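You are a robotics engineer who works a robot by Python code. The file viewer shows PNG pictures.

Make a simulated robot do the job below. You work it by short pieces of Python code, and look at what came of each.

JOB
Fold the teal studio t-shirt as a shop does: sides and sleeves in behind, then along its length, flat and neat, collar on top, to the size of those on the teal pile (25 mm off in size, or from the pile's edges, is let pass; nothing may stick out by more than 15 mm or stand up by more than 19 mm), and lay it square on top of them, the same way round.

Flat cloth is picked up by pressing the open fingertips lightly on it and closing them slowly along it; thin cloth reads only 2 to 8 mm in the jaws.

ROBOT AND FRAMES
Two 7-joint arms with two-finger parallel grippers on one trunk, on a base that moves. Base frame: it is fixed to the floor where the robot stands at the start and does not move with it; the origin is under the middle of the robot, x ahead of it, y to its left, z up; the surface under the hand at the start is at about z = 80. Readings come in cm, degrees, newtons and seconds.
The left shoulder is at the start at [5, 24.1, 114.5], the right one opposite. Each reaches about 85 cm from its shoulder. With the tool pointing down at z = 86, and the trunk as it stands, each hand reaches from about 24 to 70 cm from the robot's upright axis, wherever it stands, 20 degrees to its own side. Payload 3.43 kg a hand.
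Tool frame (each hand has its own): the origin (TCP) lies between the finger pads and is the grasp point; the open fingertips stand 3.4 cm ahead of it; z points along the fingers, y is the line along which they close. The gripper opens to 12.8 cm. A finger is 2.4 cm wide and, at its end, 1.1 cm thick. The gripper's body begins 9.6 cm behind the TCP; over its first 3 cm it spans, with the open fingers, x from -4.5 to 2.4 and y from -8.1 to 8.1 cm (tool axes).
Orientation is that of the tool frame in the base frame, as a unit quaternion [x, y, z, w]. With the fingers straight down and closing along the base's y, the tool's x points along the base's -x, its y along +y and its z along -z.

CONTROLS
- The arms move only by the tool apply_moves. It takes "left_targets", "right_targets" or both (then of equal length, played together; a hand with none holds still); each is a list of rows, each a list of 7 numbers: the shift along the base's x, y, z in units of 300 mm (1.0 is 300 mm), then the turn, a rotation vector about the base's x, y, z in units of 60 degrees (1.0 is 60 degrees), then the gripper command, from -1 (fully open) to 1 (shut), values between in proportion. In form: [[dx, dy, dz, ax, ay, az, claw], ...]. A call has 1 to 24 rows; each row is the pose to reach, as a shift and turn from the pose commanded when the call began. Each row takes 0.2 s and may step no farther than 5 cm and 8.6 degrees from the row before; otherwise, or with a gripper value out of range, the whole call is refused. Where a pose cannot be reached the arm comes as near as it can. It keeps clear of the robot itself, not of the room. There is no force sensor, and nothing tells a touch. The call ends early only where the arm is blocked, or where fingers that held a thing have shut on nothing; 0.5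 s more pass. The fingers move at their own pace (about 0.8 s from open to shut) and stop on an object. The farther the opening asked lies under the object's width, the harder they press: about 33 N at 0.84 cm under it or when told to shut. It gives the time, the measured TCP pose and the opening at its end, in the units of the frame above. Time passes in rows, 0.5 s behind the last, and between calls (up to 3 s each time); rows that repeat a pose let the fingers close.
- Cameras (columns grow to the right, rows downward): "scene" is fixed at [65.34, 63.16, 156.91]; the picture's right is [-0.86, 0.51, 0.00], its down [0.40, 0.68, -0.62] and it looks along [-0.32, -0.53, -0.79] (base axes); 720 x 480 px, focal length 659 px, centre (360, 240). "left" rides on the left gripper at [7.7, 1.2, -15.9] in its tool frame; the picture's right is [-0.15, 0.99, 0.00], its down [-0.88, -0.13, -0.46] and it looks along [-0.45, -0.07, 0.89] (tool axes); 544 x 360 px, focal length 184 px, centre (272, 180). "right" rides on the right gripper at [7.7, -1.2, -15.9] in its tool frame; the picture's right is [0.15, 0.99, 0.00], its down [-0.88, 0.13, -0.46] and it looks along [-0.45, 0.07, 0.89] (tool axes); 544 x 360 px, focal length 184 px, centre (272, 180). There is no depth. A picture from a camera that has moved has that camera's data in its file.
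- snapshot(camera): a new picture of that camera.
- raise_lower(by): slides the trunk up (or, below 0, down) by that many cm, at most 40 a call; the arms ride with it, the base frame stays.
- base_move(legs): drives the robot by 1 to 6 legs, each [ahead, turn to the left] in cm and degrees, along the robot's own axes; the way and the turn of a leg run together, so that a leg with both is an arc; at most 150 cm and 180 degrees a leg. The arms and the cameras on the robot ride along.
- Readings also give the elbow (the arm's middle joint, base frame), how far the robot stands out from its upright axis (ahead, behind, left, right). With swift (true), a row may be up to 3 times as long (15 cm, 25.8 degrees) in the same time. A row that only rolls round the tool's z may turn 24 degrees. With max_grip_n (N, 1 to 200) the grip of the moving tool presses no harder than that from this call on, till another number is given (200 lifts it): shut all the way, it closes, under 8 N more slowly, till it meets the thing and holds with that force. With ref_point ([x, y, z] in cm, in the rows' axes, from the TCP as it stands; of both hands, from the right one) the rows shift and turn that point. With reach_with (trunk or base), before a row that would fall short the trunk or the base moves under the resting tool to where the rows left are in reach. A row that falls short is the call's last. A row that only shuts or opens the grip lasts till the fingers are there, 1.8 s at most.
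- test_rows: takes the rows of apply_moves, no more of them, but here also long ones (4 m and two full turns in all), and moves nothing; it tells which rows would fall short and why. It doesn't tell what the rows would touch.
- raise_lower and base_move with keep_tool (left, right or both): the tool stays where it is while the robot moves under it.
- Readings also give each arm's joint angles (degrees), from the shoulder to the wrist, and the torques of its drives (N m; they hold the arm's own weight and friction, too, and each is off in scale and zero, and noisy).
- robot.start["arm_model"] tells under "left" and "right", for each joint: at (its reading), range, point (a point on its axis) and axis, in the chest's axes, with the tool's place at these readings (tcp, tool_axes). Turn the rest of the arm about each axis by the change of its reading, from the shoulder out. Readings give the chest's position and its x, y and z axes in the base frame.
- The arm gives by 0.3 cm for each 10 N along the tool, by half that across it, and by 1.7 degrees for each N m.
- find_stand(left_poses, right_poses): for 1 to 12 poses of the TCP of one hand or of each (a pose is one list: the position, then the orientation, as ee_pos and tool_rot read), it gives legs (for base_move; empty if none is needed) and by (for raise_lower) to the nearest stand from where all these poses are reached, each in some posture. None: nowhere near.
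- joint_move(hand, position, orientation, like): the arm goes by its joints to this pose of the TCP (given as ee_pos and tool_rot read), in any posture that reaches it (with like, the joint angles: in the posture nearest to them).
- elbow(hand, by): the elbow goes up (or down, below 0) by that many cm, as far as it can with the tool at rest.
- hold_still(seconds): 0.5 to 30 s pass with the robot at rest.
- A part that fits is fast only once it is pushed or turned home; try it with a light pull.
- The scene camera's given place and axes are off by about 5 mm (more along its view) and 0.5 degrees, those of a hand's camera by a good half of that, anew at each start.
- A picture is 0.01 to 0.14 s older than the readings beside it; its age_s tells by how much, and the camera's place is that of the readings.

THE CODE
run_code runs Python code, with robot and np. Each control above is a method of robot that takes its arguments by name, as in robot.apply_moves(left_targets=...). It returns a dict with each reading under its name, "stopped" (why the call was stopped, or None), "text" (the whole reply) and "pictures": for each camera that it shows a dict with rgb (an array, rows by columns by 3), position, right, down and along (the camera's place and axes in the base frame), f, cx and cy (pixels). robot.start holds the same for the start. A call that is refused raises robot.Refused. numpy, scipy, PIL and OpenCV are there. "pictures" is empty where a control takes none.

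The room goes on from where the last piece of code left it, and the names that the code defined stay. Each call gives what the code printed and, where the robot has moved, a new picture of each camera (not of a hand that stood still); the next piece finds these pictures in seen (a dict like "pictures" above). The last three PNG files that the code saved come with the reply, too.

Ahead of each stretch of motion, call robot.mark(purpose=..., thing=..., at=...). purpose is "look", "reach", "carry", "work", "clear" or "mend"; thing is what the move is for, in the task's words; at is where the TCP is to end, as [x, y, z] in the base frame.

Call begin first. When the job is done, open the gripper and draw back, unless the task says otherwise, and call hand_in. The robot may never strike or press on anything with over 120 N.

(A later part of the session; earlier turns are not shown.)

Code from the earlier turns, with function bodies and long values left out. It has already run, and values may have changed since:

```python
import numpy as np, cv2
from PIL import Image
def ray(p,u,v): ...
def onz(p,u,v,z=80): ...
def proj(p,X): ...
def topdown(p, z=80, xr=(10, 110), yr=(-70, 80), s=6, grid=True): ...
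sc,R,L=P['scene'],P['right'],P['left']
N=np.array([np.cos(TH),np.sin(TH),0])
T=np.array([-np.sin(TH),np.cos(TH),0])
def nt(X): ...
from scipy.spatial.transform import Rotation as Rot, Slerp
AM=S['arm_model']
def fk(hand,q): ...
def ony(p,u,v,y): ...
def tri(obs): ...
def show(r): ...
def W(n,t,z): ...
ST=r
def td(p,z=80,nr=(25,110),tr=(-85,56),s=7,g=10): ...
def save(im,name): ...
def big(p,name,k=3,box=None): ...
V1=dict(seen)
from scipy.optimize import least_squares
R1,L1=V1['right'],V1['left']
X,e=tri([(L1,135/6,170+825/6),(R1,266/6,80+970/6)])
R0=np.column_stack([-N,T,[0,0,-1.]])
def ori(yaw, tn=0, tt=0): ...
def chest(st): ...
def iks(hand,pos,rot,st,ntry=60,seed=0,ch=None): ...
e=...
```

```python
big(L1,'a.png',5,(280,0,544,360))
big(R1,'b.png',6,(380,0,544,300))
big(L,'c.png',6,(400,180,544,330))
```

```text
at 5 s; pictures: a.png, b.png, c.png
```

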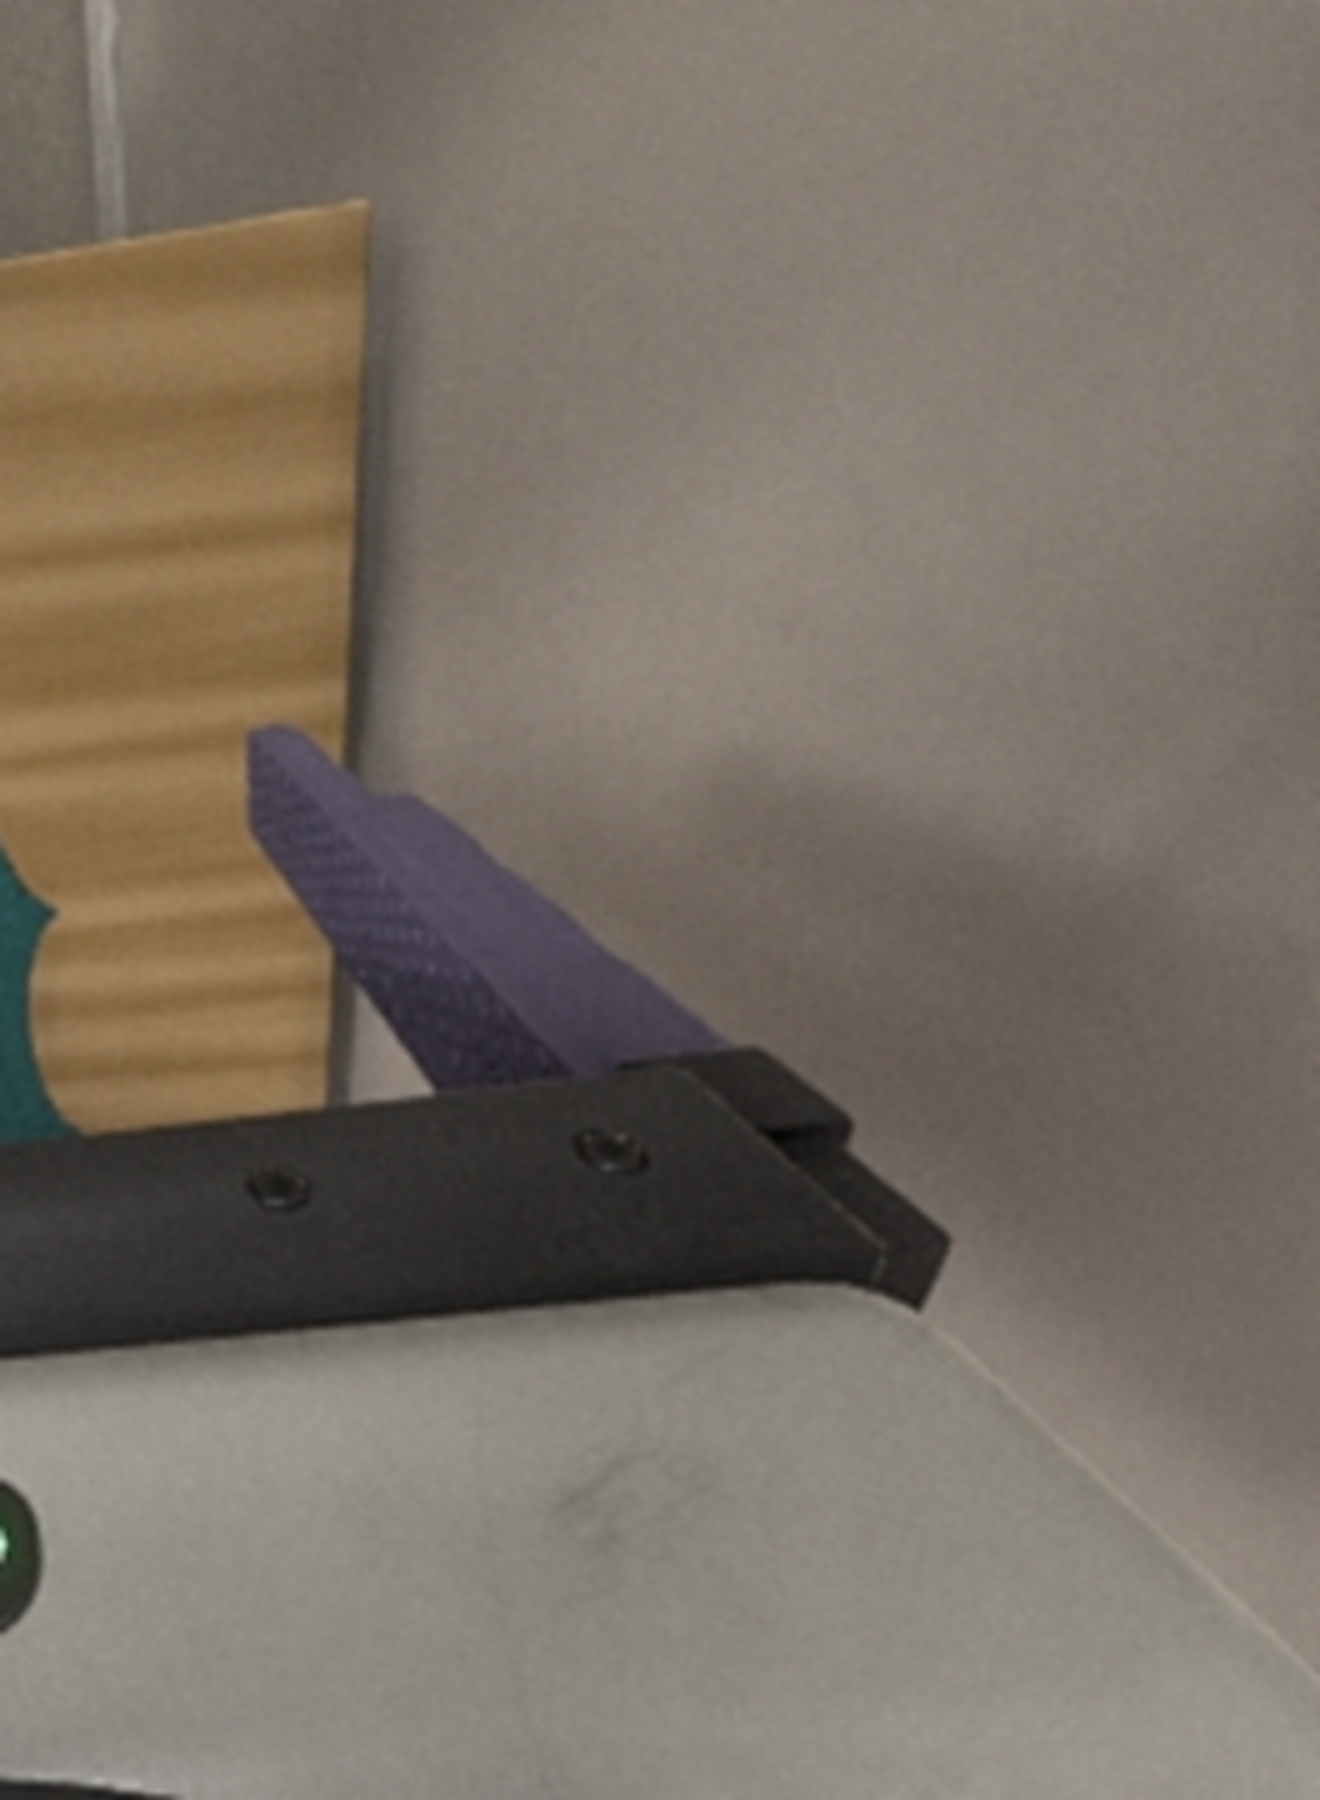

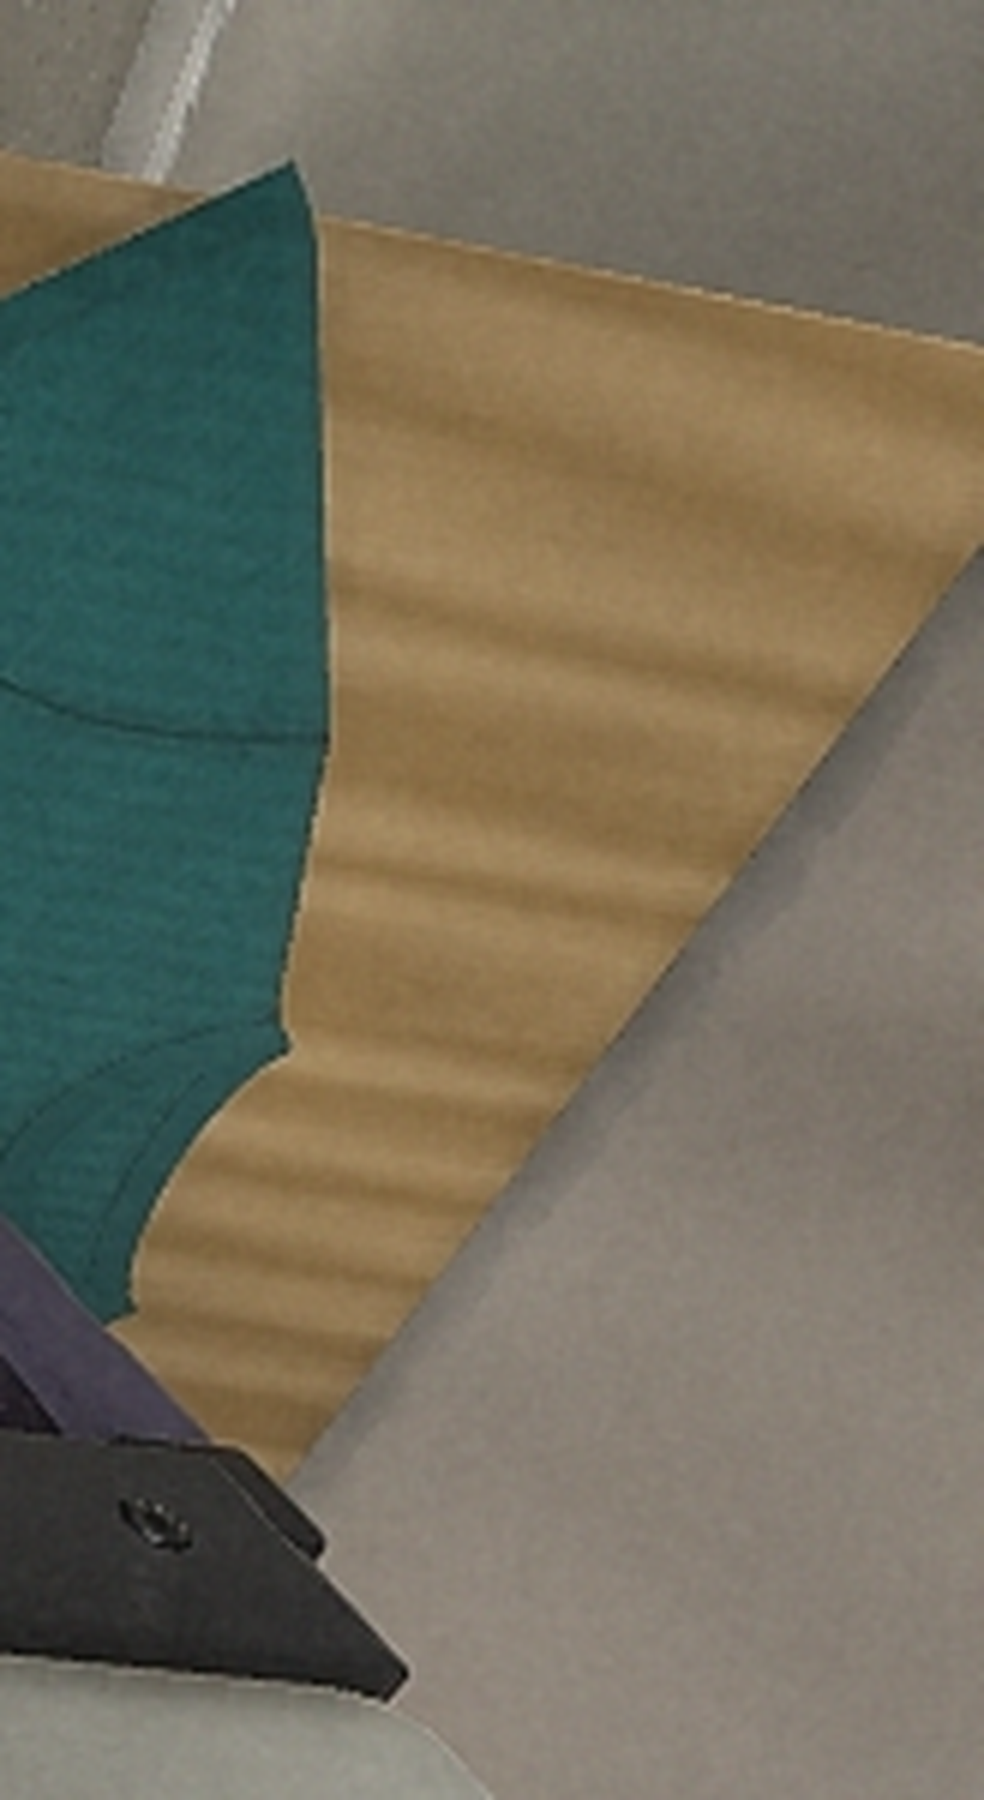

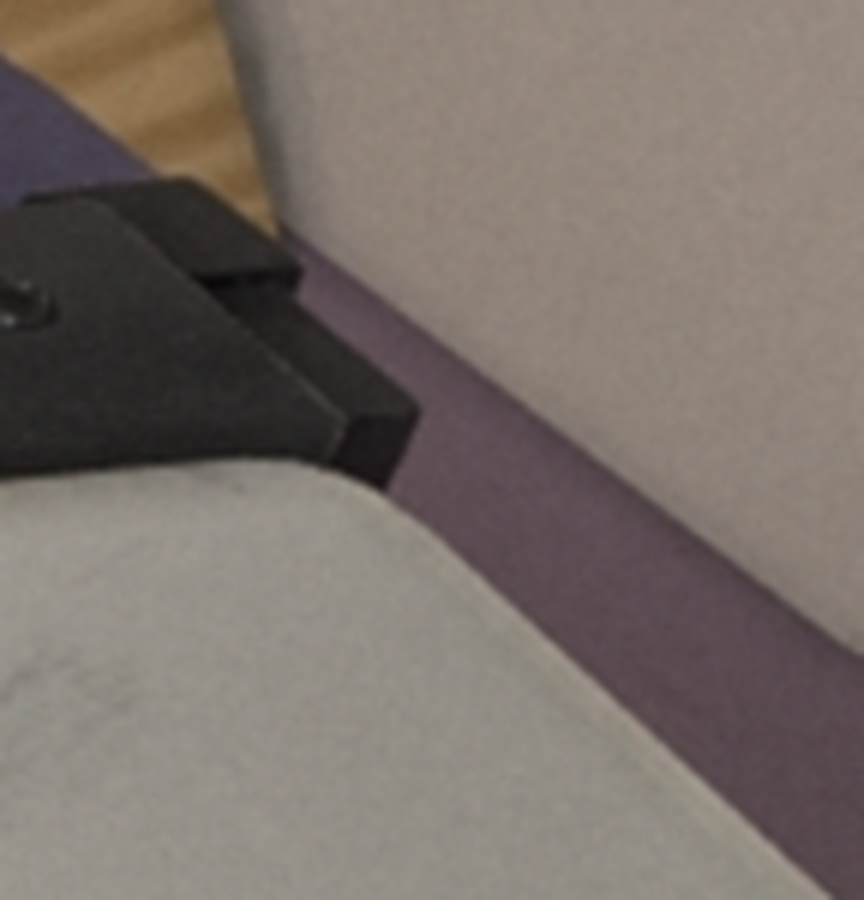

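```python
def corr(p,x):
    B=np.column_stack([p['right'],p['down'],p['along']]); 
    u,_,vt=np.linalg.svd(B); B=u@vt
    B2=B@Rot.from_rotvec(np.radians(x[3:6])).as_matrix()
    q=dict(p); q['position']=np.array(p['position'])+B@x[:3]; q['right'],q['down'],q['along']=B2.T
    return q
def gray(p): 
    g=cv2.GaussianBlur(p['rgb'].astype(np.float32),(0,0),0.6); return g
# dense matching in the rectified plane: patches around features
feats=[(43,-33.3),(43,8.5),(38.3,6.4),(47,31.3),(60.3,37.4),(75.8,37.4),(63,8.4),(63,20.6),(73.5,20.8),(73.4,8.5),(31.2,-79),(31.2,52.2),(68.2,14.6)]
views=[('scene',sc),('right',R),('left',L),('right',R1),('left',L1)]
rows=[]
for nm,p in views:
    rows.append(np.hstack([td(p,80,(f[0]-4,f[0]+4),(f[1]-4,f[1]+4),14,0)[:112,:112] for f in feats]))
im=np.vstack(rows); im[56::112,::3]=255; im[::3,56::112]=255
save(im,'a.png')
```

```text
at 5 s; pictures: a.png
```

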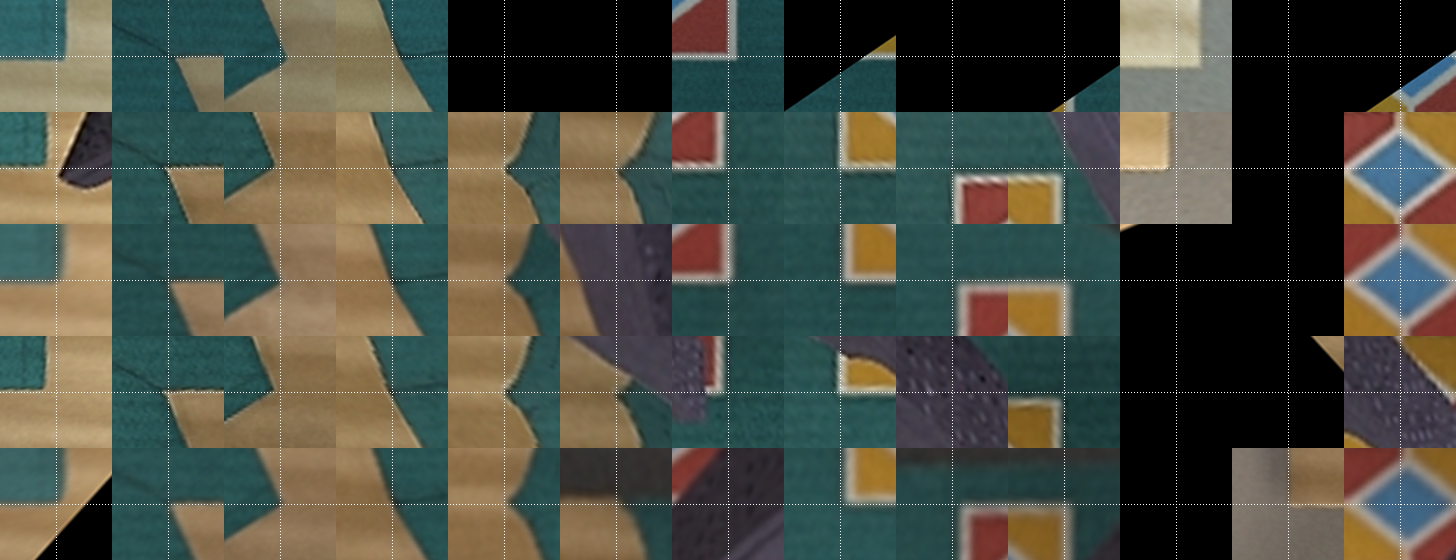

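```python
mos={0:{0:(66,59),1:(177,58),2:(287,57),3:(399,59),6:(736,58),10:(1200,66)},
1:{0:(47,166),1:(166,167),2:(275,166),3:(388,168),4:(506,170),5:(619,170),6:(724,169),7:(839,169),8:(955,176),9:(1062,175),10:(1170,169)},
2:{0:(63,281),1:(170,281),2:(280,282),3:(390,283),4:(506,283),6:(731,281),7:(844,281),8:(959,284),9:(1070,283)},
3:{0:(45,389),1:(164,391),2:(275,391),3:(386,391),4:(505,393),5:(618,394),6:(723,393),7:(838,393),9:(1061,400)},
4:{0:(65,503),1:(171,504),2:(282,504),3:(391,504),4:(507,505),7:(845,504),8:(962,507),9:(1071,505)}}
OBS=[]
for i,d in mos.items():
    for j,(u,v) in d.items():
        X=W(feats[j][0]+4-(v-112*i)/14,feats[j][1]+4-(u-112*j)/14,80)
        OBS.append((views[i][0],views[i][1],j,proj(views[i][1],X)[0]))
OBS+= [('left',L1,11,np.array([135/6,170+825/6])),('right',R1,11,np.array([266/6,80+970/6]))]
F0=np.array(feats[:11]+[(103,-79)],float)
def ba(OBS,F0):
    def unp(x): return {'scene':x[0:6],'left':x[6:12],'right':x[12:18]},x[18],x[19:].reshape(-1,2)
    def f(x):
        C,z,F=unp(x); res=[]
        for nm,p,j,uv in OBS: res+=list((proj(corr(p,C[nm]),W(*F[j],z))[0]-uv)/(0.8 if nm=='scene' else 0.45))
        res+=list(C['scene']/[.5,.5,.8,.5,.5,.5])+list(C['left']/0.3)+list(C['right']/0.3)+[(z-80)/1.0]
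        return np.array(res)
    s=least_squares(f,np.r_[np.zeros(18),80,F0.ravel()],loss='soft_l1')
    cov=np.linalg.inv(s.jac.T@s.jac)
    C,z,F=unp(s.x); print('rms',np.sqrt(np.mean(s.fun**2)),'z',z,'+-',np.sqrt(cov[18,18])); print({k:np.round(v,2) for k,v in C.items()}); print(np.round(F,2))
    return C,z,F
CAL,ZT,FF=ba(OBS,F0)
def cp(nm,p): return corr(p,CAL[nm])
def line2(obs,ax1,ax2):
    A=[];b=[]
    for p,u,v in obs:
        o,d=ray(p,u,v); o2=np.array([o@ax1,o@ax2]); d2=np.array([d@ax1,d@ax2]); nn=np.array([-d2[1],d2[0]]); nn/=np.linalg.norm(nn); A.append(nn); b.append(nn@o2)
    return np.linalg.lstsq(np.array(A),np.array(b),rcond=None)[0]
Z=np.array([0,0,1.])
print('skirt back',line2([(cp('left',L1),280+126/5,235/5),(cp('right',R1),380+165/6,182/6)],T,Z))
print('skirt front',nt(onz(cp('left',L1),280+97/5,235/5,0)),nt(onz(cp('right',R1),380+100/6,165/6,0)),nt(onz(cp('scene',sc),1338/2,748/2,0)))
print('corner',line2([(cp('left',L),400+860/6,180+655/6),(cp('left',L),400+280/6,180+222/6),(cp('right',R),1632/3,783/3),(cp('right',R),1560/3,735/3)],N,T))
```

```text
rms 0.4030417009194595 z 80.28396207839701 +- 0.4319353060632426
{'scene': array([ 0.21,  0.01,  0.01, -0.18,  0.31, -0.12]), 'left': array([ 0.08, -0.19,  0.26, -0.01,  0.04,  0.03]), 'right': array([-0.05,  0.09, -0.3 ,  0.17, -0.03,  0.03])}
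[[ 42.95 -32.69]
 [ 42.92   8.72]
 [ 38.25   6.77]
 [ 46.82  31.55]
 [ 59.97  37.23]
 [ 75.44  37.07]
 [ 62.74   8.63]
 [ 62.69  20.57]
 [ 72.77  20.49]
 [ 72.7    8.55]
 [ 30.86 -78.56]
 [102.68 -77.94]]
skirt back [54.66659909 10.37287447]
skirt front [20.2 53.3  0. ] [ 6.8 53.9  0. ] [-24.6  53.5   0. ]
corner [105.42088054  54.0262245 ]
at 5 s; pictures: none, as the robot has not moved
```

```python
robot.mark(purpose='reach',thing='teal studio t-shirt',at=W(54,-11,110).tolist())
r=robot.base_move(legs=[[-6,0],[5,-38],[1.7,0],[1.5,38]])
show(r); ST=r
print(nt([*r['robot x, y, heading'][:2],0]))
```

```text
stopped None
t 10.1
robot x, y, heading [13.72, -6.14, 24.6]
stands out [49.0, 28.0, 58.0, 33.0]
chest position [13.65, -6.02, 114.53]
left nt [ 46.   30.8 108.2] w 12.8 elbow [ 17.4  40.  129.5] q [-1.0, 118.1, 13.3, 106.5, 120.3, -92.4, 20.9]
right nt [ 53.9 -11.  110.3] w 12.8 elbow [ 41.8 -38.2 129.4] q [118.8, 8.7, -93.4, 77.7, 117.7, -96.9, 69.9]
[  9.9 -11.3   0. ]
at 10 s; pictures: scene, right, left
```

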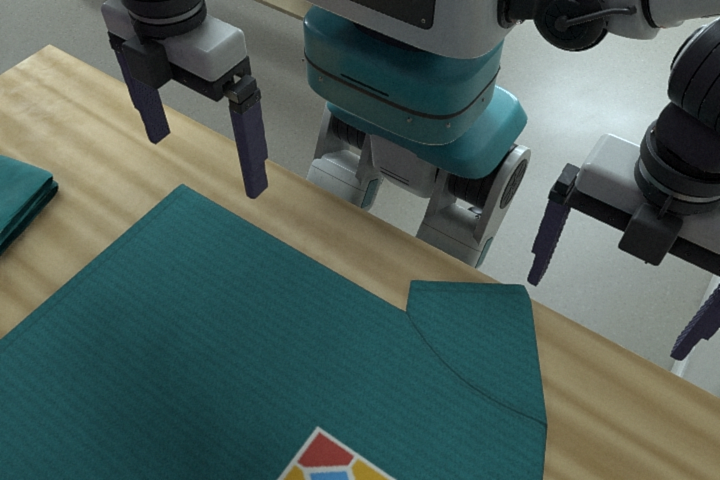

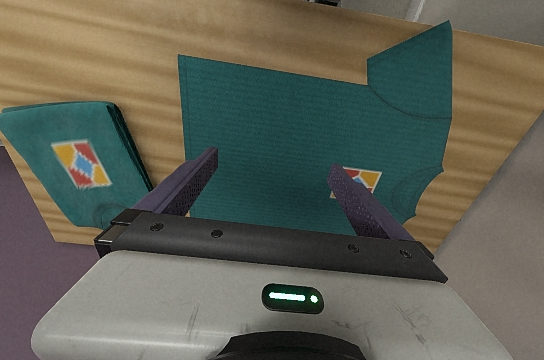

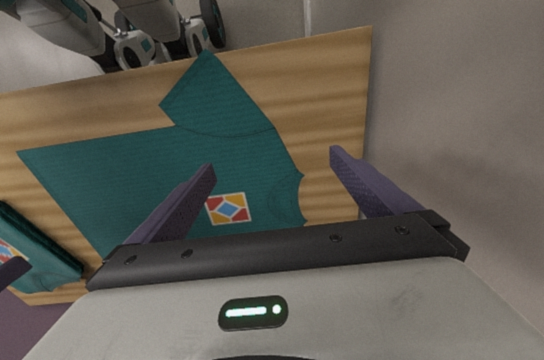

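```python
V2=dict(seen)
def ik_near(hand,pos,rot,st,q0,w=0.002):
    c,Rc=chest(st); p=Rc.T@(pos-c); Rg=Rc.T@rot.as_matrix(); rg=np.array(AM[hand]['range']); q0=np.array(q0,float)
    def f(q):
        pts,tcp,Rt=fk(hand,q); return np.r_[tcp-p,30*Rot.from_matrix(Rt@Rg.T).as_rotvec(),w*(q-q0)]
    s=least_squares(f,np.clip(q0,rg[:,0]+3,rg[:,1]-3),bounds=(rg[:,0]+2,rg[:,1]-2))
    return s.x,np.linalg.norm(s.fun[:6])
c,Rc=chest(ST)
q0=np.array(ST['left_joint angles'])
qT,e=ik_near('left',W(54,32,100),ori(-90),ST,[95,64,-80,90,90,-100,-63]); print(np.round(qT),e)
for a in np.linspace(0,1,11):
    pts,tcp,Rt=fk('left',q0+(qT-q0)*a)
    print(round(a,1),nt(c+Rc@tcp),'elbow',nt(c+Rc@pts[3]),'wrist',nt(c+Rc@pts[5]),np.round((Rc@Rt)[:,2],2))
```

```text
[  95.   72.  -80.   94.   93. -105.  -67.] 0.00010842694150130359
0.0 [ 46.   30.8 108.2] elbow [ 17.4  40.  129.5] wrist [ 45.9  30.8 131.8] [ 0.  0. -1.]
0.1 [ 45.1  33.9 107.5] elbow [ 15.3  41.3 127.2] wrist [ 44.4  34.8 131. ] [ 0.04 -0.02 -1.  ]
0.2 [ 44.4  36.1 106.1] elbow [ 14.   42.3 124.5] wrist [ 43.3  37.9 129.6] [ 0.07 -0.05 -1.  ]
0.3 [ 44.2  37.2 104.3] elbow [ 13.6  43.1 121.7] wrist [ 42.9  40.1 127.7] [ 0.1  -0.09 -0.99]
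0.4 [ 44.5  37.6 102.4] elbow [ 14.   43.6 119.1] wrist [ 43.3  41.4 125.6] [ 0.12 -0.12 -0.99]
0.5 [ 45.4  37.2 100.6] elbow [ 15.2  43.9 116.9] wrist [ 44.4  41.6 123.8] [ 0.12 -0.15 -0.98]
0.6 [46.8 36.2 99.2] elbow [ 17.   43.9 115.1] wrist [ 46.   41.  122.4] [ 0.11 -0.17 -0.98]
0.7 [48.4 35.  98.4] elbow [ 19.2  43.7 114.1] wrist [ 48.1  39.5 121.6] [ 0.09 -0.17 -0.98]
0.8 [50.3 33.8 98.2] elbow [ 21.7  43.2 113.9] wrist [ 50.2  37.4 121.6] [ 0.07 -0.14 -0.99]
0.9 [52.2 32.7 98.7] elbow [ 24.3  42.5 114.5] wrist [ 52.3  34.8 122.3] [ 0.03 -0.08 -1.  ]
1.0 [ 54.  32. 100.] elbow [ 26.6  41.7 115.9] wrist [ 54.   32.  123.6] [ 0. -0. -1.]
at 10 s; pictures: none, as the robot has not moved
```

```python
from scipy.interpolate import CubicSpline, PchipInterpolator
from scipy.spatial.transform import RotationSpline
CMD={}; GR={'left':-1.0,'right':-1.0}
def sync(r,hands=('left','right')):
    for h in hands: CMD[h]=(np.array(r[h+'_ee_pos'],float),Rot.from_quat(r[h+'_tool_rot']))
def gw(w): return float(np.clip(1-2*w/12.8,-1,1))
def mkrows(h,seq):
    p0,r0=CMD[h]
    return [[*((p-p0)/30).tolist(),*(np.degrees((rr*r0.inv()).as_rotvec())/60).tolist(),float(g)] for p,rr,g in seq]
def play(left=None,right=None,test=False,quiet=False,**kw):
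    global ST
    seqs={h:s for h,s in (('left',left),('right',right)) if s is not None}
    n=max(len(s) for s in seqs.values())
    for h in seqs: seqs[h]=list(seqs[h])+[seqs[h][-1]]*(n-len(seqs[h]))
    assert n<=24,n
    args={h+'_targets':mkrows(h,s) for h,s in seqs.items()}
    if test: 
        t=robot.test_rows(**args)['text']; print(t); return t
    r=robot.apply_moves(**args,**kw); ST=r
    for h,s in seqs.items():
        CMD[h]=(s[-1][0].copy(),s[-1][1]); GR[h]=s[-1][2]
        err=np.linalg.norm(np.array(r[h+'_ee_pos'])-s[-1][0]); ea=np.degrees((Rot.from_quat(r[h+'_tool_rot'])*s[-1][1].inv()).magnitude())
        if not quiet: print(h,'err',round(err,2),round(ea,1))
    if not quiet: show(r)
    if r['stopped']: print('STOPPED',r['text'])
    return r
def ease(n,k=0.6):
    u=np.arange(1,n+1)/n
    return (1-k)*u+k*(0.5-0.5*np.cos(np.pi*u))
def path(h,wps,n,k=0.6,start=None,us=None):
    # wps: list of (pos,rot,grip); smooth curve from the commanded pose
    p0,r0,g0=(*CMD[h],GR[h]) if start is None else start
    Ps=np.array([p0]+[w[0] for w in wps]); Rs=Rot.concatenate([r0]+[w[1] for w in wps]); Gs=[g0]+[w[2] for w in wps]
    if us is None:
        d=[max(np.linalg.norm(Ps[i+1]-Ps[i]),np.degrees((Rs[i+1]*Rs[i].inv()).magnitude())*0.5,0.5) for i in range(len(wps))]
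        us=np.r_[0,np.cumsum(d)]/np.sum(d)
    u=np.clip(ease(n,k),0,1)
    pp=PchipInterpolator(us,Ps)(u); rr=Slerp(us,Rs)(np.clip(u,us[0],us[-1])); gg=np.interp(u,us,Gs)
    return [(pp[i],rr[i],gg[i]) for i in range(n)]
robot.mark(purpose='reach',thing='teal studio t-shirt, near shoulder',at=W(54,31,100).tolist())
qT,e=ik_near('left',W(54,31,100),ori(-90),ST,[95,64,-80,90,90,-100,-63])
r=robot.joint_move(hand='left',position=W(54,31,100).tolist(),orientation=ori(-90).as_quat().tolist(),like=qT.tolist())
show(r); ST=r; sync(r)
robot.mark(purpose='reach',thing='teal studio t-shirt, hem',at=W(61,-32,108).tolist())
sq=path('right',[(W(61,-32,108),ori(0,22),-1)],7)
if 'every row' in play(right=sq,test=True): r=play(right=sq)
```

```text
stopped None
t 13.8
robot x, y, heading [13.73, -6.14, 24.6]
stands out [52.0, 28.0, 59.0, 33.0]
chest position [13.65, -6.03, 114.52]
left nt [ 54.  31. 100.] w 12.8 elbow [ 27.1  41.5 115.5] q [92.6, 71.0, -76.8, 95.4, 92.4, -105.8, -64.9]
right nt [ 53.9 -11.  110.3] w 12.8 elbow [ 41.8 -38.1 129.6] q [119.3, 8.6, -94.1, 77.6, 118.3, -96.5, 69.6]
every row is in reach
right err 0.05 0.3
stopped None
t 15.6
robot x, y, heading [13.73, -6.14, 24.6]
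stands out [54.0, 28.0, 59.0, 51.0]
chest position [13.66, -6.02, 114.47]
left nt [ 54.  31. 100.] w 12.8 elbow [ 27.1  41.5 115.5] q [92.6, 71.0, -76.7, 95.4, 92.4, -105.8, -64.8]
right nt [ 61.  -32.1 108. ] w 12.8 elbow [ 34.8 -56.3 125.4] q [119.2, 45.8, -98.8, 104.2, 94.3, -85.0, 57.5]
at 16 s; pictures: scene, right, left
```

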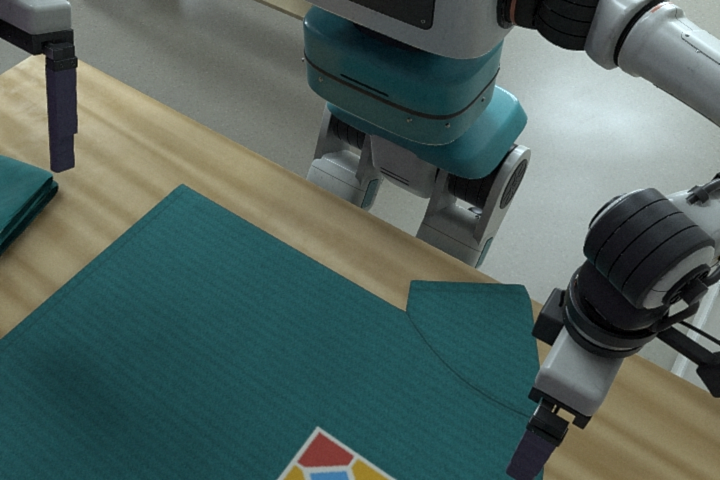

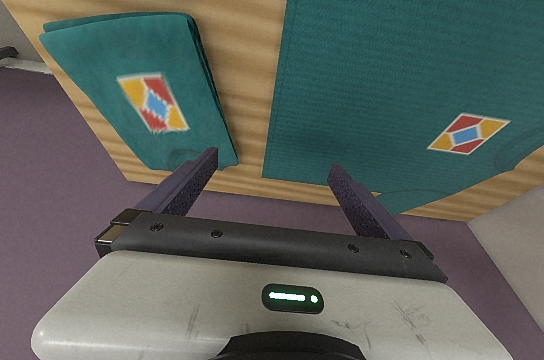

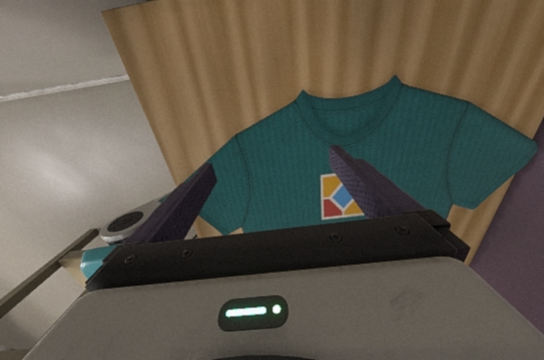

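```python
V3=dict(seen); R3,L3=V3['right'],V3['left']; R2,L2=V2['right'],V2['left']
big(R3,'a.png',6,(30,0,290,200))
big(R2,'b.png',7,(0,90,170,250))
save(td(cp('left',L3),ZT,(28,110),(0,45),14,5),'c.png')
```

```text
at 16 s; pictures: a.png, b.png, c.png
```

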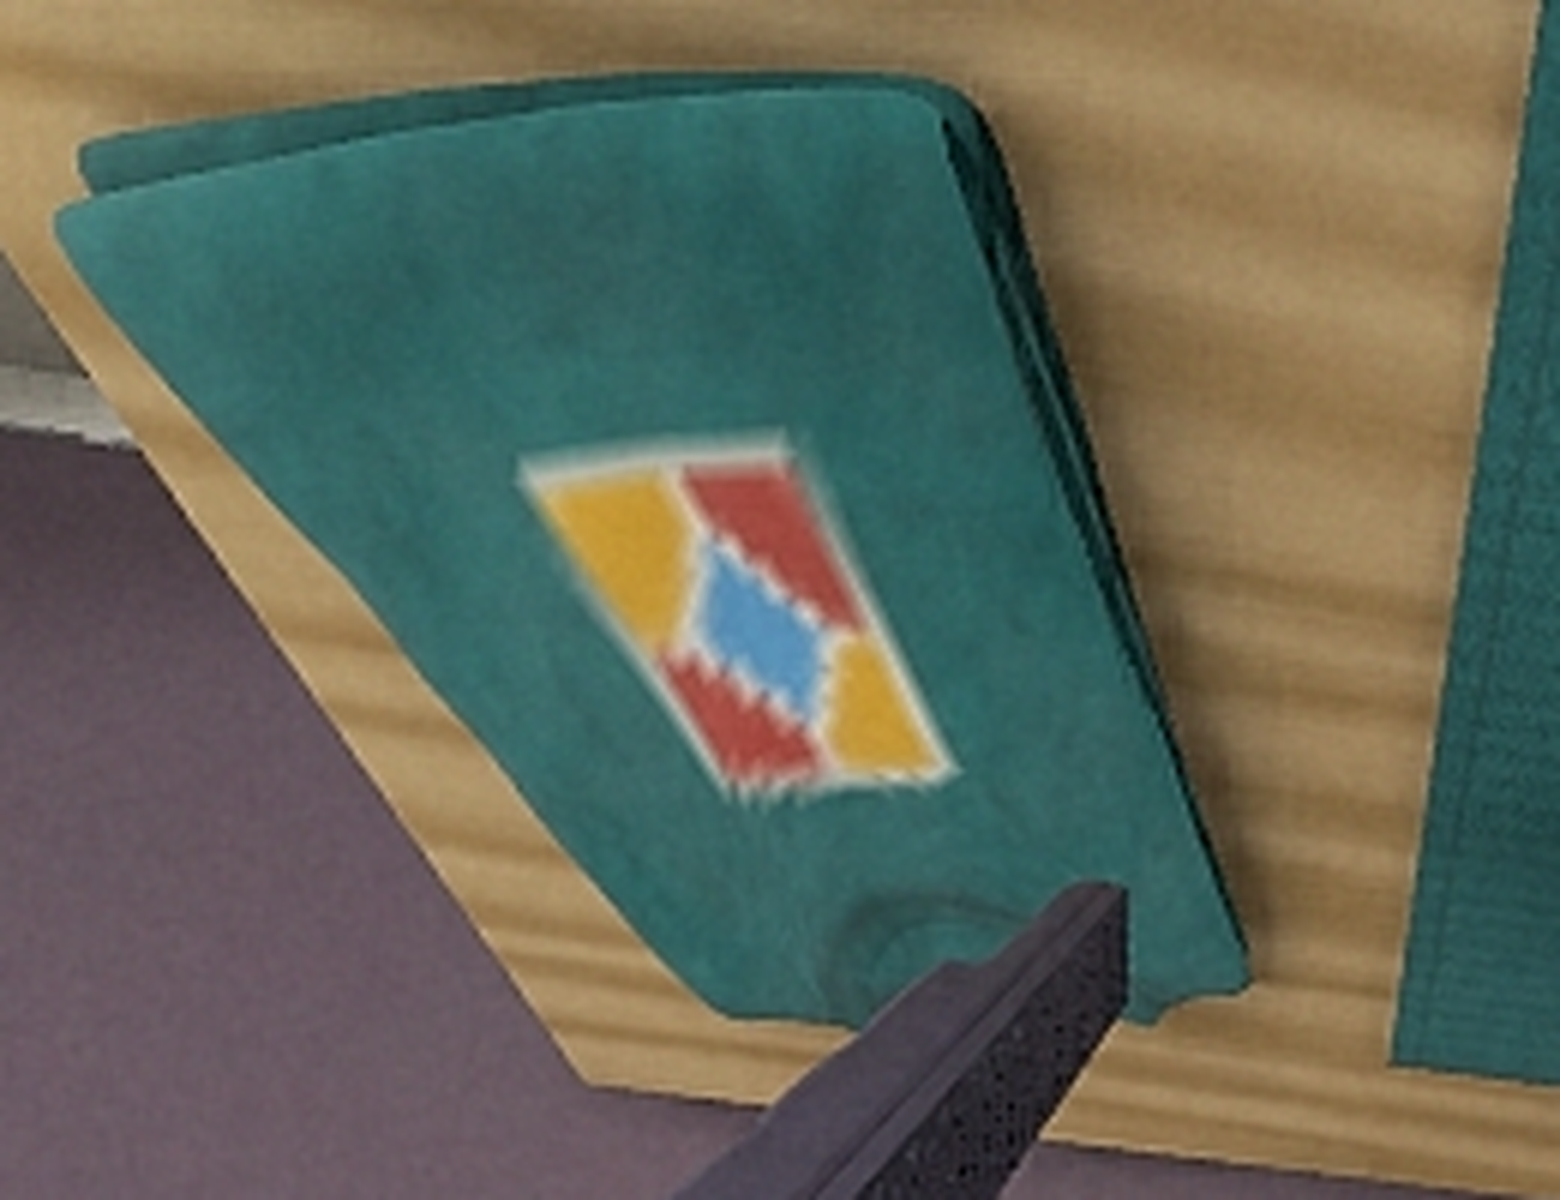

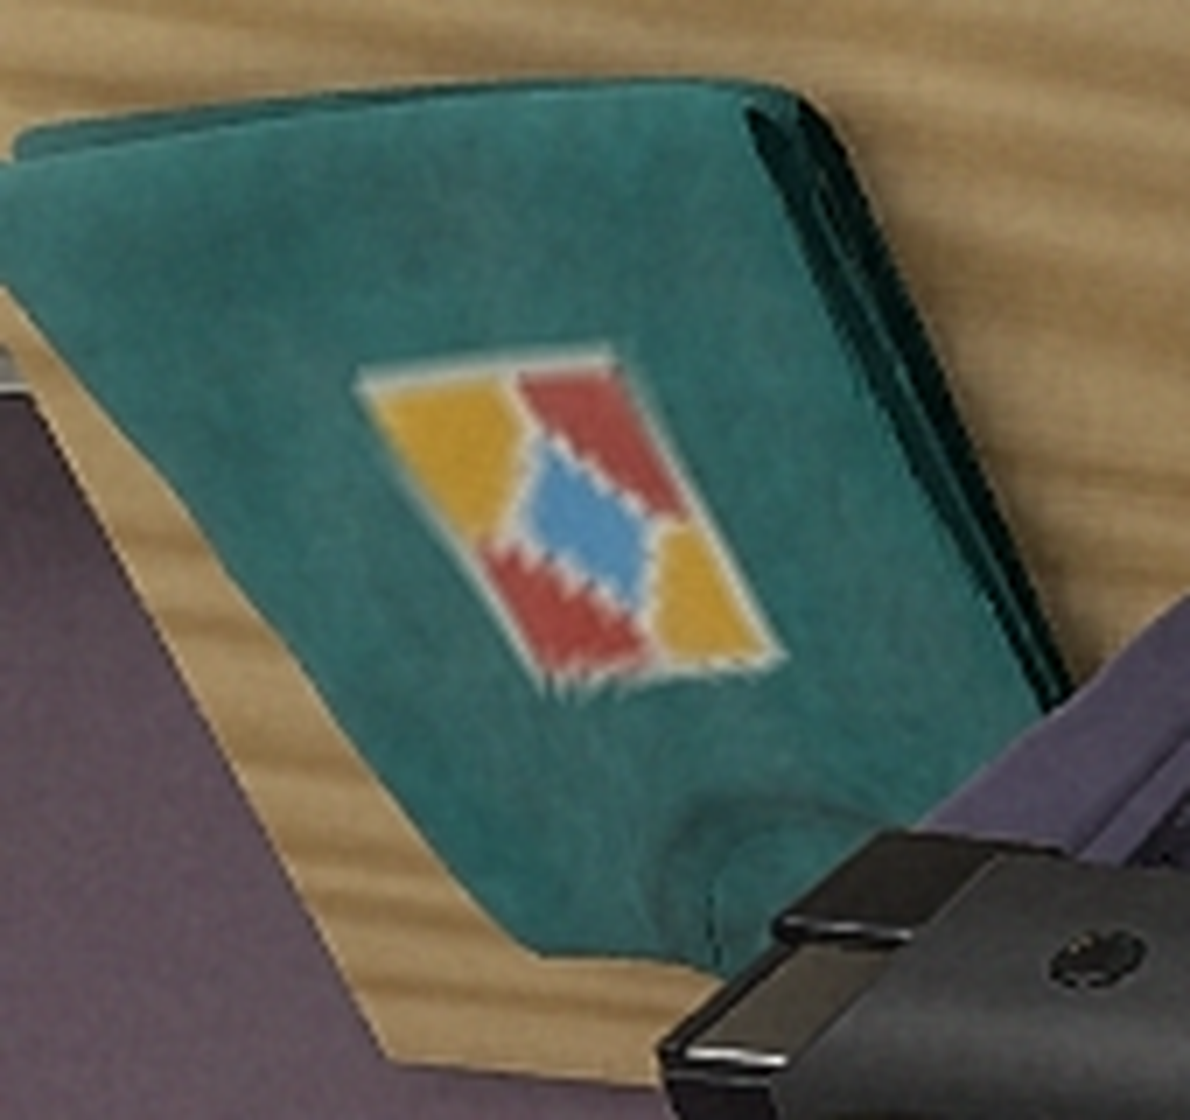

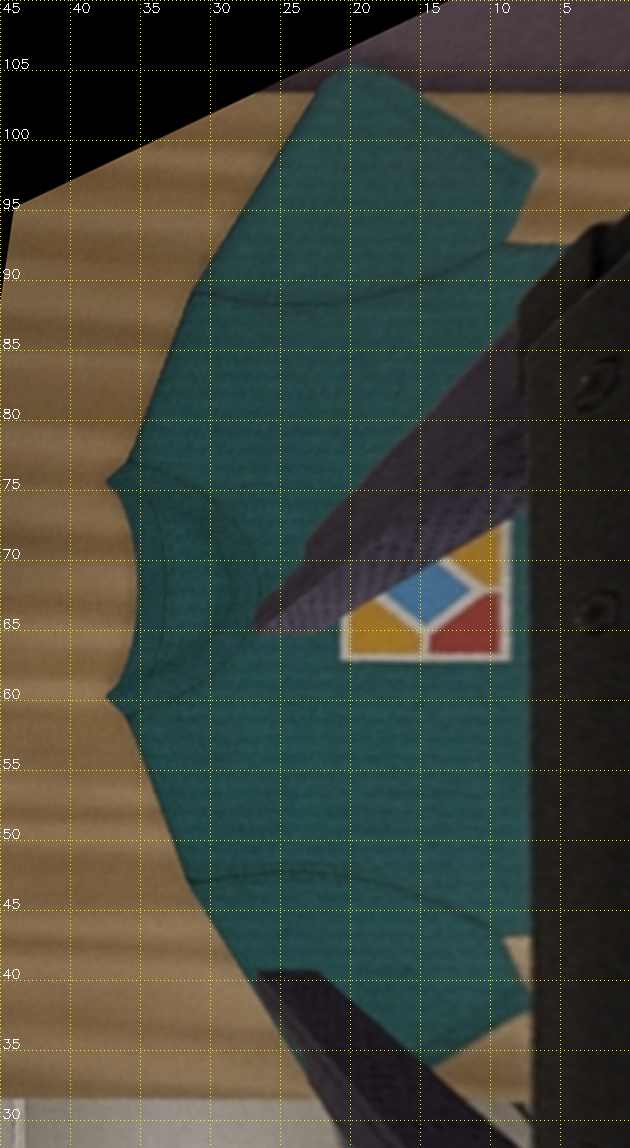

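```python
feats2=[(43,-32.7),(42.9,8.7),(38.3,6.8),(46.8,31.5),(60,37.2),(75.5,37.1),(62.7,8.6),(62.7,20.6),(72.8,20.5),(72.7,8.6),(92.6,-32.7),(102.8,-78),(92.6,8.7)]
views2=[('right',R2),('left',L2),('right',R3),('left',L3)]
rows=[]
for nm,p in views2:
    rows.append(np.hstack([td(cp(nm,p),ZT,(f[0]-4,f[0]+4),(f[1]-4,f[1]+4),14,0)[:112,:112] for f in feats2]))
im=np.vstack(rows); im[56::112,::3]=255; im[::3,56::112]=255
save(im,'a.png')
a=lambda u,v:(cp('right',R3),30+u/6-0.5,v/6-0.5); b=lambda u,v:(cp('right',R2),u/7-.5,90+v/7-.5); c1=lambda u,v:(cp('right',R1),u/6-.5,80+v/6-.5); l1=lambda u,v:(cp('left',L1),u/6-.5,170+v/6-.5); s_=lambda u,v:(cp('scene',sc),u/2-.5,v/2-.5)
for nm,ob in dict(topNL=[a(943,118),b(748,108),c1(548,168),s_(103,352)],logo1=[a(518,466),b(355,378),c1(217,392)],logo2=[a(787,434),b(615,348),c1(437,366)],logo3=[a(960,770),b(790,656),c1(597,632)],
   farR=[a(722,1015),b(535,953),c1(380,880),l1(120,755)],farL=[a(1248,985),l1(437,683)],neckL=[a(1150,1025),l1(268,743)],botNR=[a(80,150),b(15,140)],tab=[a(587,1082),b(392,1060),c1(266,970),l1(135,825)]).items():
    X,e=tri(ob); print(nm,nt(X),np.round(np.abs(e).max(),1))
```

```text
topNL [ 54.8 -47.4  83.3] 0.8
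logo1 [ 65.9 -63.6  82.6] 0.2
logo2 [ 63.5 -54.3  82.8] 0.3
logo3 [ 75.1 -51.2  83. ] 0.1
farR [ 91.4 -65.6  83.2] 0.7
farL [ 85.3 -39.7  83.8] 3.2
neckL [ 83.3 -43.   88.5] 2.2
botNR [ 59.7 -73.9  80.7] 0.6
tab [103.1 -78.9  79.8] 0.4
at 16 s; pictures: a.png
```

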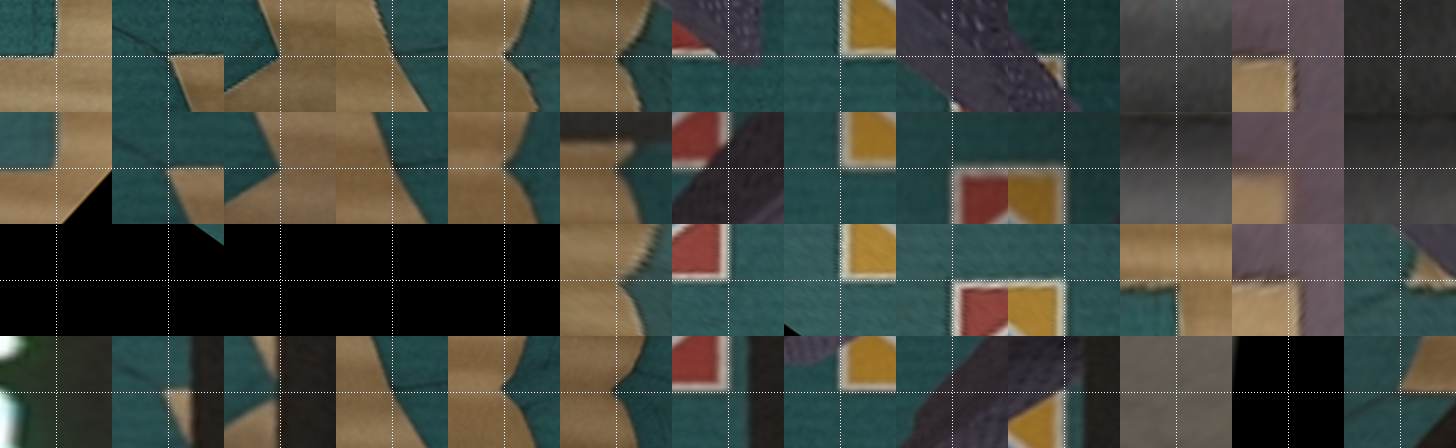

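```python
mos2={0:{0:(56,57),1:(170,56),2:(280,57),3:(392,57),4:(503,57),5:(615,56),7:(840,56),11:(1291,59)},
1:{0:(56,168),1:(166,167),2:(280,168),3:(391,168),4:(502,168),7:(839,168),8:(952,169),9:(1065,168),11:(1289,171)},
2:{6:(728,279),7:(841,279),8:(953,281),9:(1064,281),11:(1299,284)},
3:{1:(163,390),3:(389,390),4:(501,388),5:(613,391),6:(728,389),7:(839,389)}}
OBS2=list(OBS)
for i,d in mos2.items():
    for j,(u,v) in d.items():
        X=W(feats2[j][0]+4-(v-112*i)/14,feats2[j][1]+4-(u-112*j)/14,ZT)
        OBS2.append((views2[i][0],views2[i][1],j,proj(cp(*views2[i]),X)[0]))
CAL,ZT,FF=ba(OBS2,F0)
for nm,ob in dict(topNL=[a(943,118),b(748,108),c1(548,168),s_(103,352)],logo1=[a(518,466),b(355,378),c1(217,392)],logo2=[a(787,434),b(615,348),c1(437,366)],logo3=[a(960,770),b(790,656),c1(597,632)],
   farR=[a(722,1015),b(535,953),c1(380,880),l1(120,755)],botNR=[a(80,150),b(15,140)]).items():
    X,e=tri(ob); print(nm,nt(X),np.round(np.abs(e).max(),1))
save(np.hstack([td(cp('right',R3),82.8,(50,98),(-80,-35),16,5),td(cp('right',R2),82.8,(50,98),(-80,-35),16,5)]),'a.png')
```

```text
rms 0.6104702461558805 z 80.17467144901379 +- 0.2087405195885881
{'scene': array([ 0.16,  0.04, -0.12, -0.22,  0.29, -0.05]), 'left': array([ 0.14, -0.09,  0.34, -0.  , -0.02,  0.09]), 'right': array([-0.13,  0.09, -0.29,  0.1 , -0.07,  0.08])}
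[[ 43.   -32.84]
 [ 43.01   8.68]
 [ 38.33   6.73]
 [ 46.93  31.55]
 [ 60.17  37.27]
 [ 75.66  37.14]
 [ 62.89   8.56]
 [ 62.88  20.55]
 [ 72.91  20.45]
 [ 72.83   8.49]
 [ 30.83 -78.84]
 [102.81 -78.53]]
topNL [ 54.9 -47.5  83.3] 0.7
logo1 [ 65.9 -63.7  82.7] 0.1
logo2 [ 63.5 -54.4  82.8] 0.2
logo3 [ 75.1 -51.2  83. ] 0.2
farR [ 91.5 -65.8  83.2] 0.7
botNR [ 59.7 -73.8  80.8] 0.5
at 16 s; pictures: a.png
```

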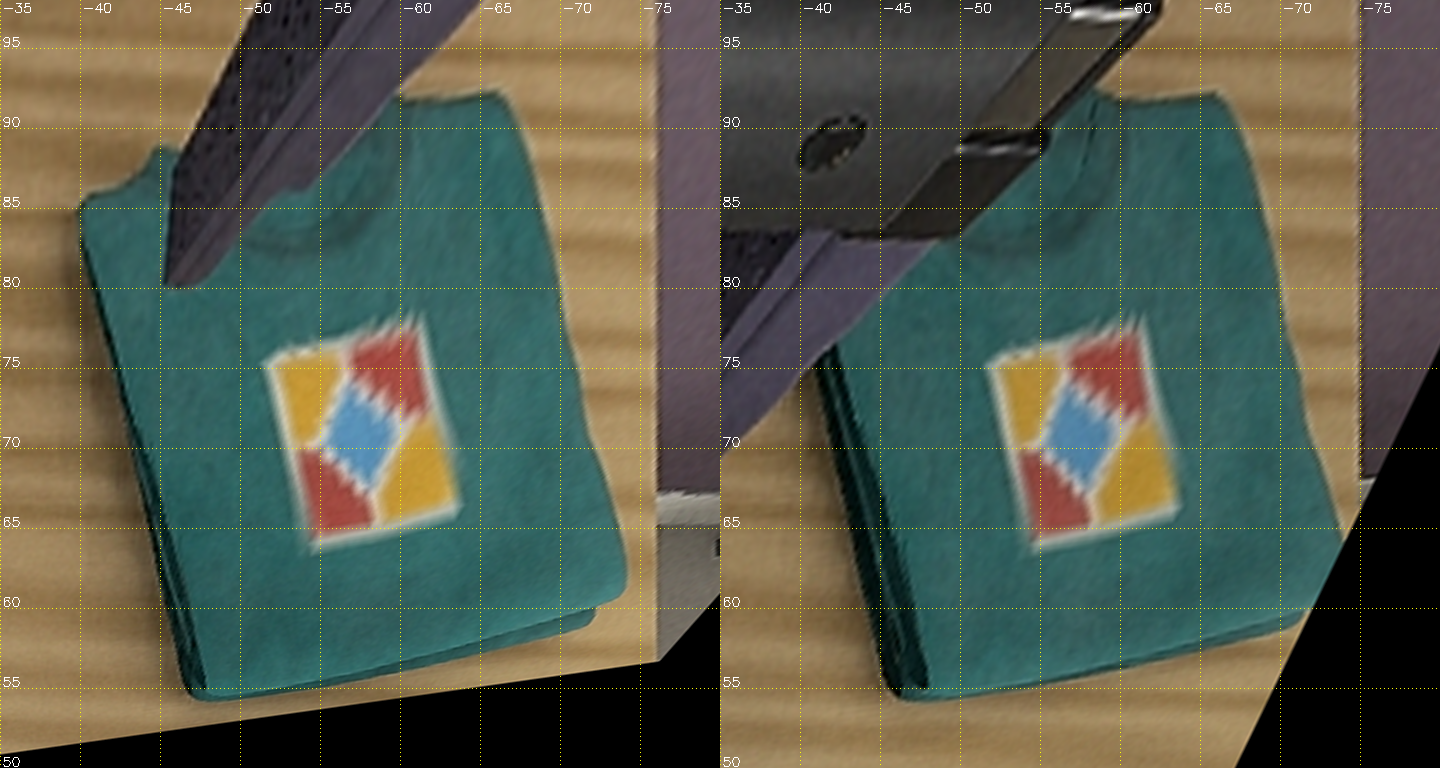

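```python
F1=54.0; TL,TR=31.5,-30.6
robot.mark(purpose='reach',thing='teal studio t-shirt, near fold line at shoulder and hem',at=W(F1,TR,83.5).tolist())
sr=path('right',[(W(F1+0.8,TR,90),ori(84,2),gw(6.5)),(W(F1,TR,84.0),ori(90),gw(6))],17,k=0.7,us=[0,0.84,1])
sl=path('left',[(W(F1,TL,88),ori(-90),gw(6.3)),(W(F1,TL,84.0),ori(-90),gw(6))],17,k=0.7,us=[0,0.8,1])
if 'every row' in play(sl,sr,test=True):
    r=play(sl,sr)
    for h in ('left','right'): print(r[h+'_ee_pos'],r[h+'_joint torques'])
```

```text
every row is in reach
left err 0.05 0.2
right err 0.06 0.2
stopped None
t 19.5
robot x, y, heading [13.73, -6.14, 24.6]
stands out [51.0, 28.0, 59.0, 51.0]
chest position [13.66, -6.03, 114.52]
left nt [54.  31.5 84. ] w 5.9 elbow [ 26.   41.8 111.7] q [74.3, 72.6, -83.2, 96.3, 84.4, -82.3, -65.8]
right nt [ 54.  -30.6  84. ] w 5.9 elbow [ 38.6 -55.2 115.7] q [94.4, 42.8, -108.4, 105.5, 88.8, -74.3, -28.0]
[35.83, 51.22, 83.97] [8.78, 2.58, 6.35, -0.15, 0.0, 0.16, -0.03]
[61.83, -5.17, 83.96] [18.14, -1.36, 4.83, 0.83, 0.41, -0.02, -0.1]
at 20 s; pictures: scene, right, left
```

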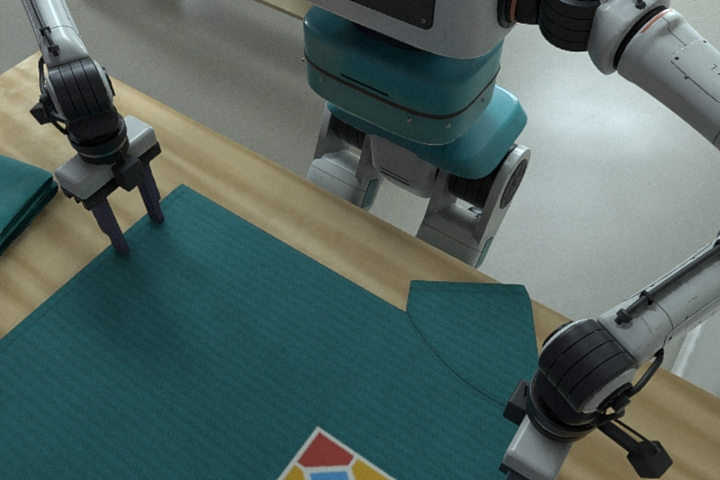

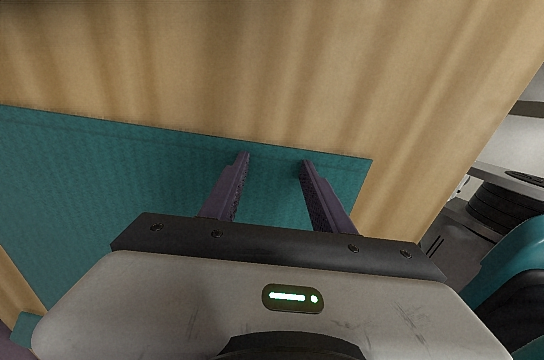

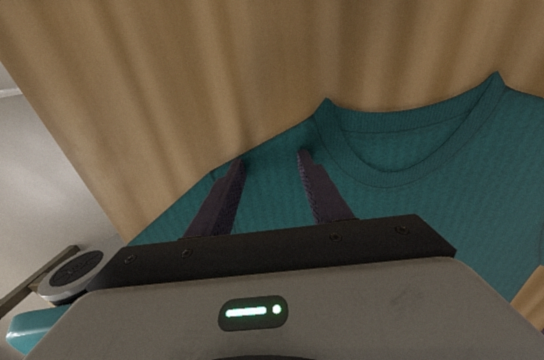

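```python
V4=dict(seen); R4,L4=V4['right'],V4['left']; TQ0={h:np.array(ST[h+'_joint torques']) for h in ('left','right')}
views3=[('right',R4),('left',L4)]
rows=[]
ff=[0,3,4,5,10]
for nm,p in views3:
    rows.append(np.hstack([td(cp(nm,p),ZT,(feats2[j][0]-4,feats2[j][0]+4),(feats2[j][1]-4,feats2[j][1]+4),28,0)[:224,:224] for j in ff]))
im=np.vstack(rows); im[112::224,::3]=255; im[::3,112::224]=255
save(im,'a.png')
big(V4['scene'],'b.png',8,(90,170,210,280))
```

```text
at 20 s; pictures: a.png, b.png
```

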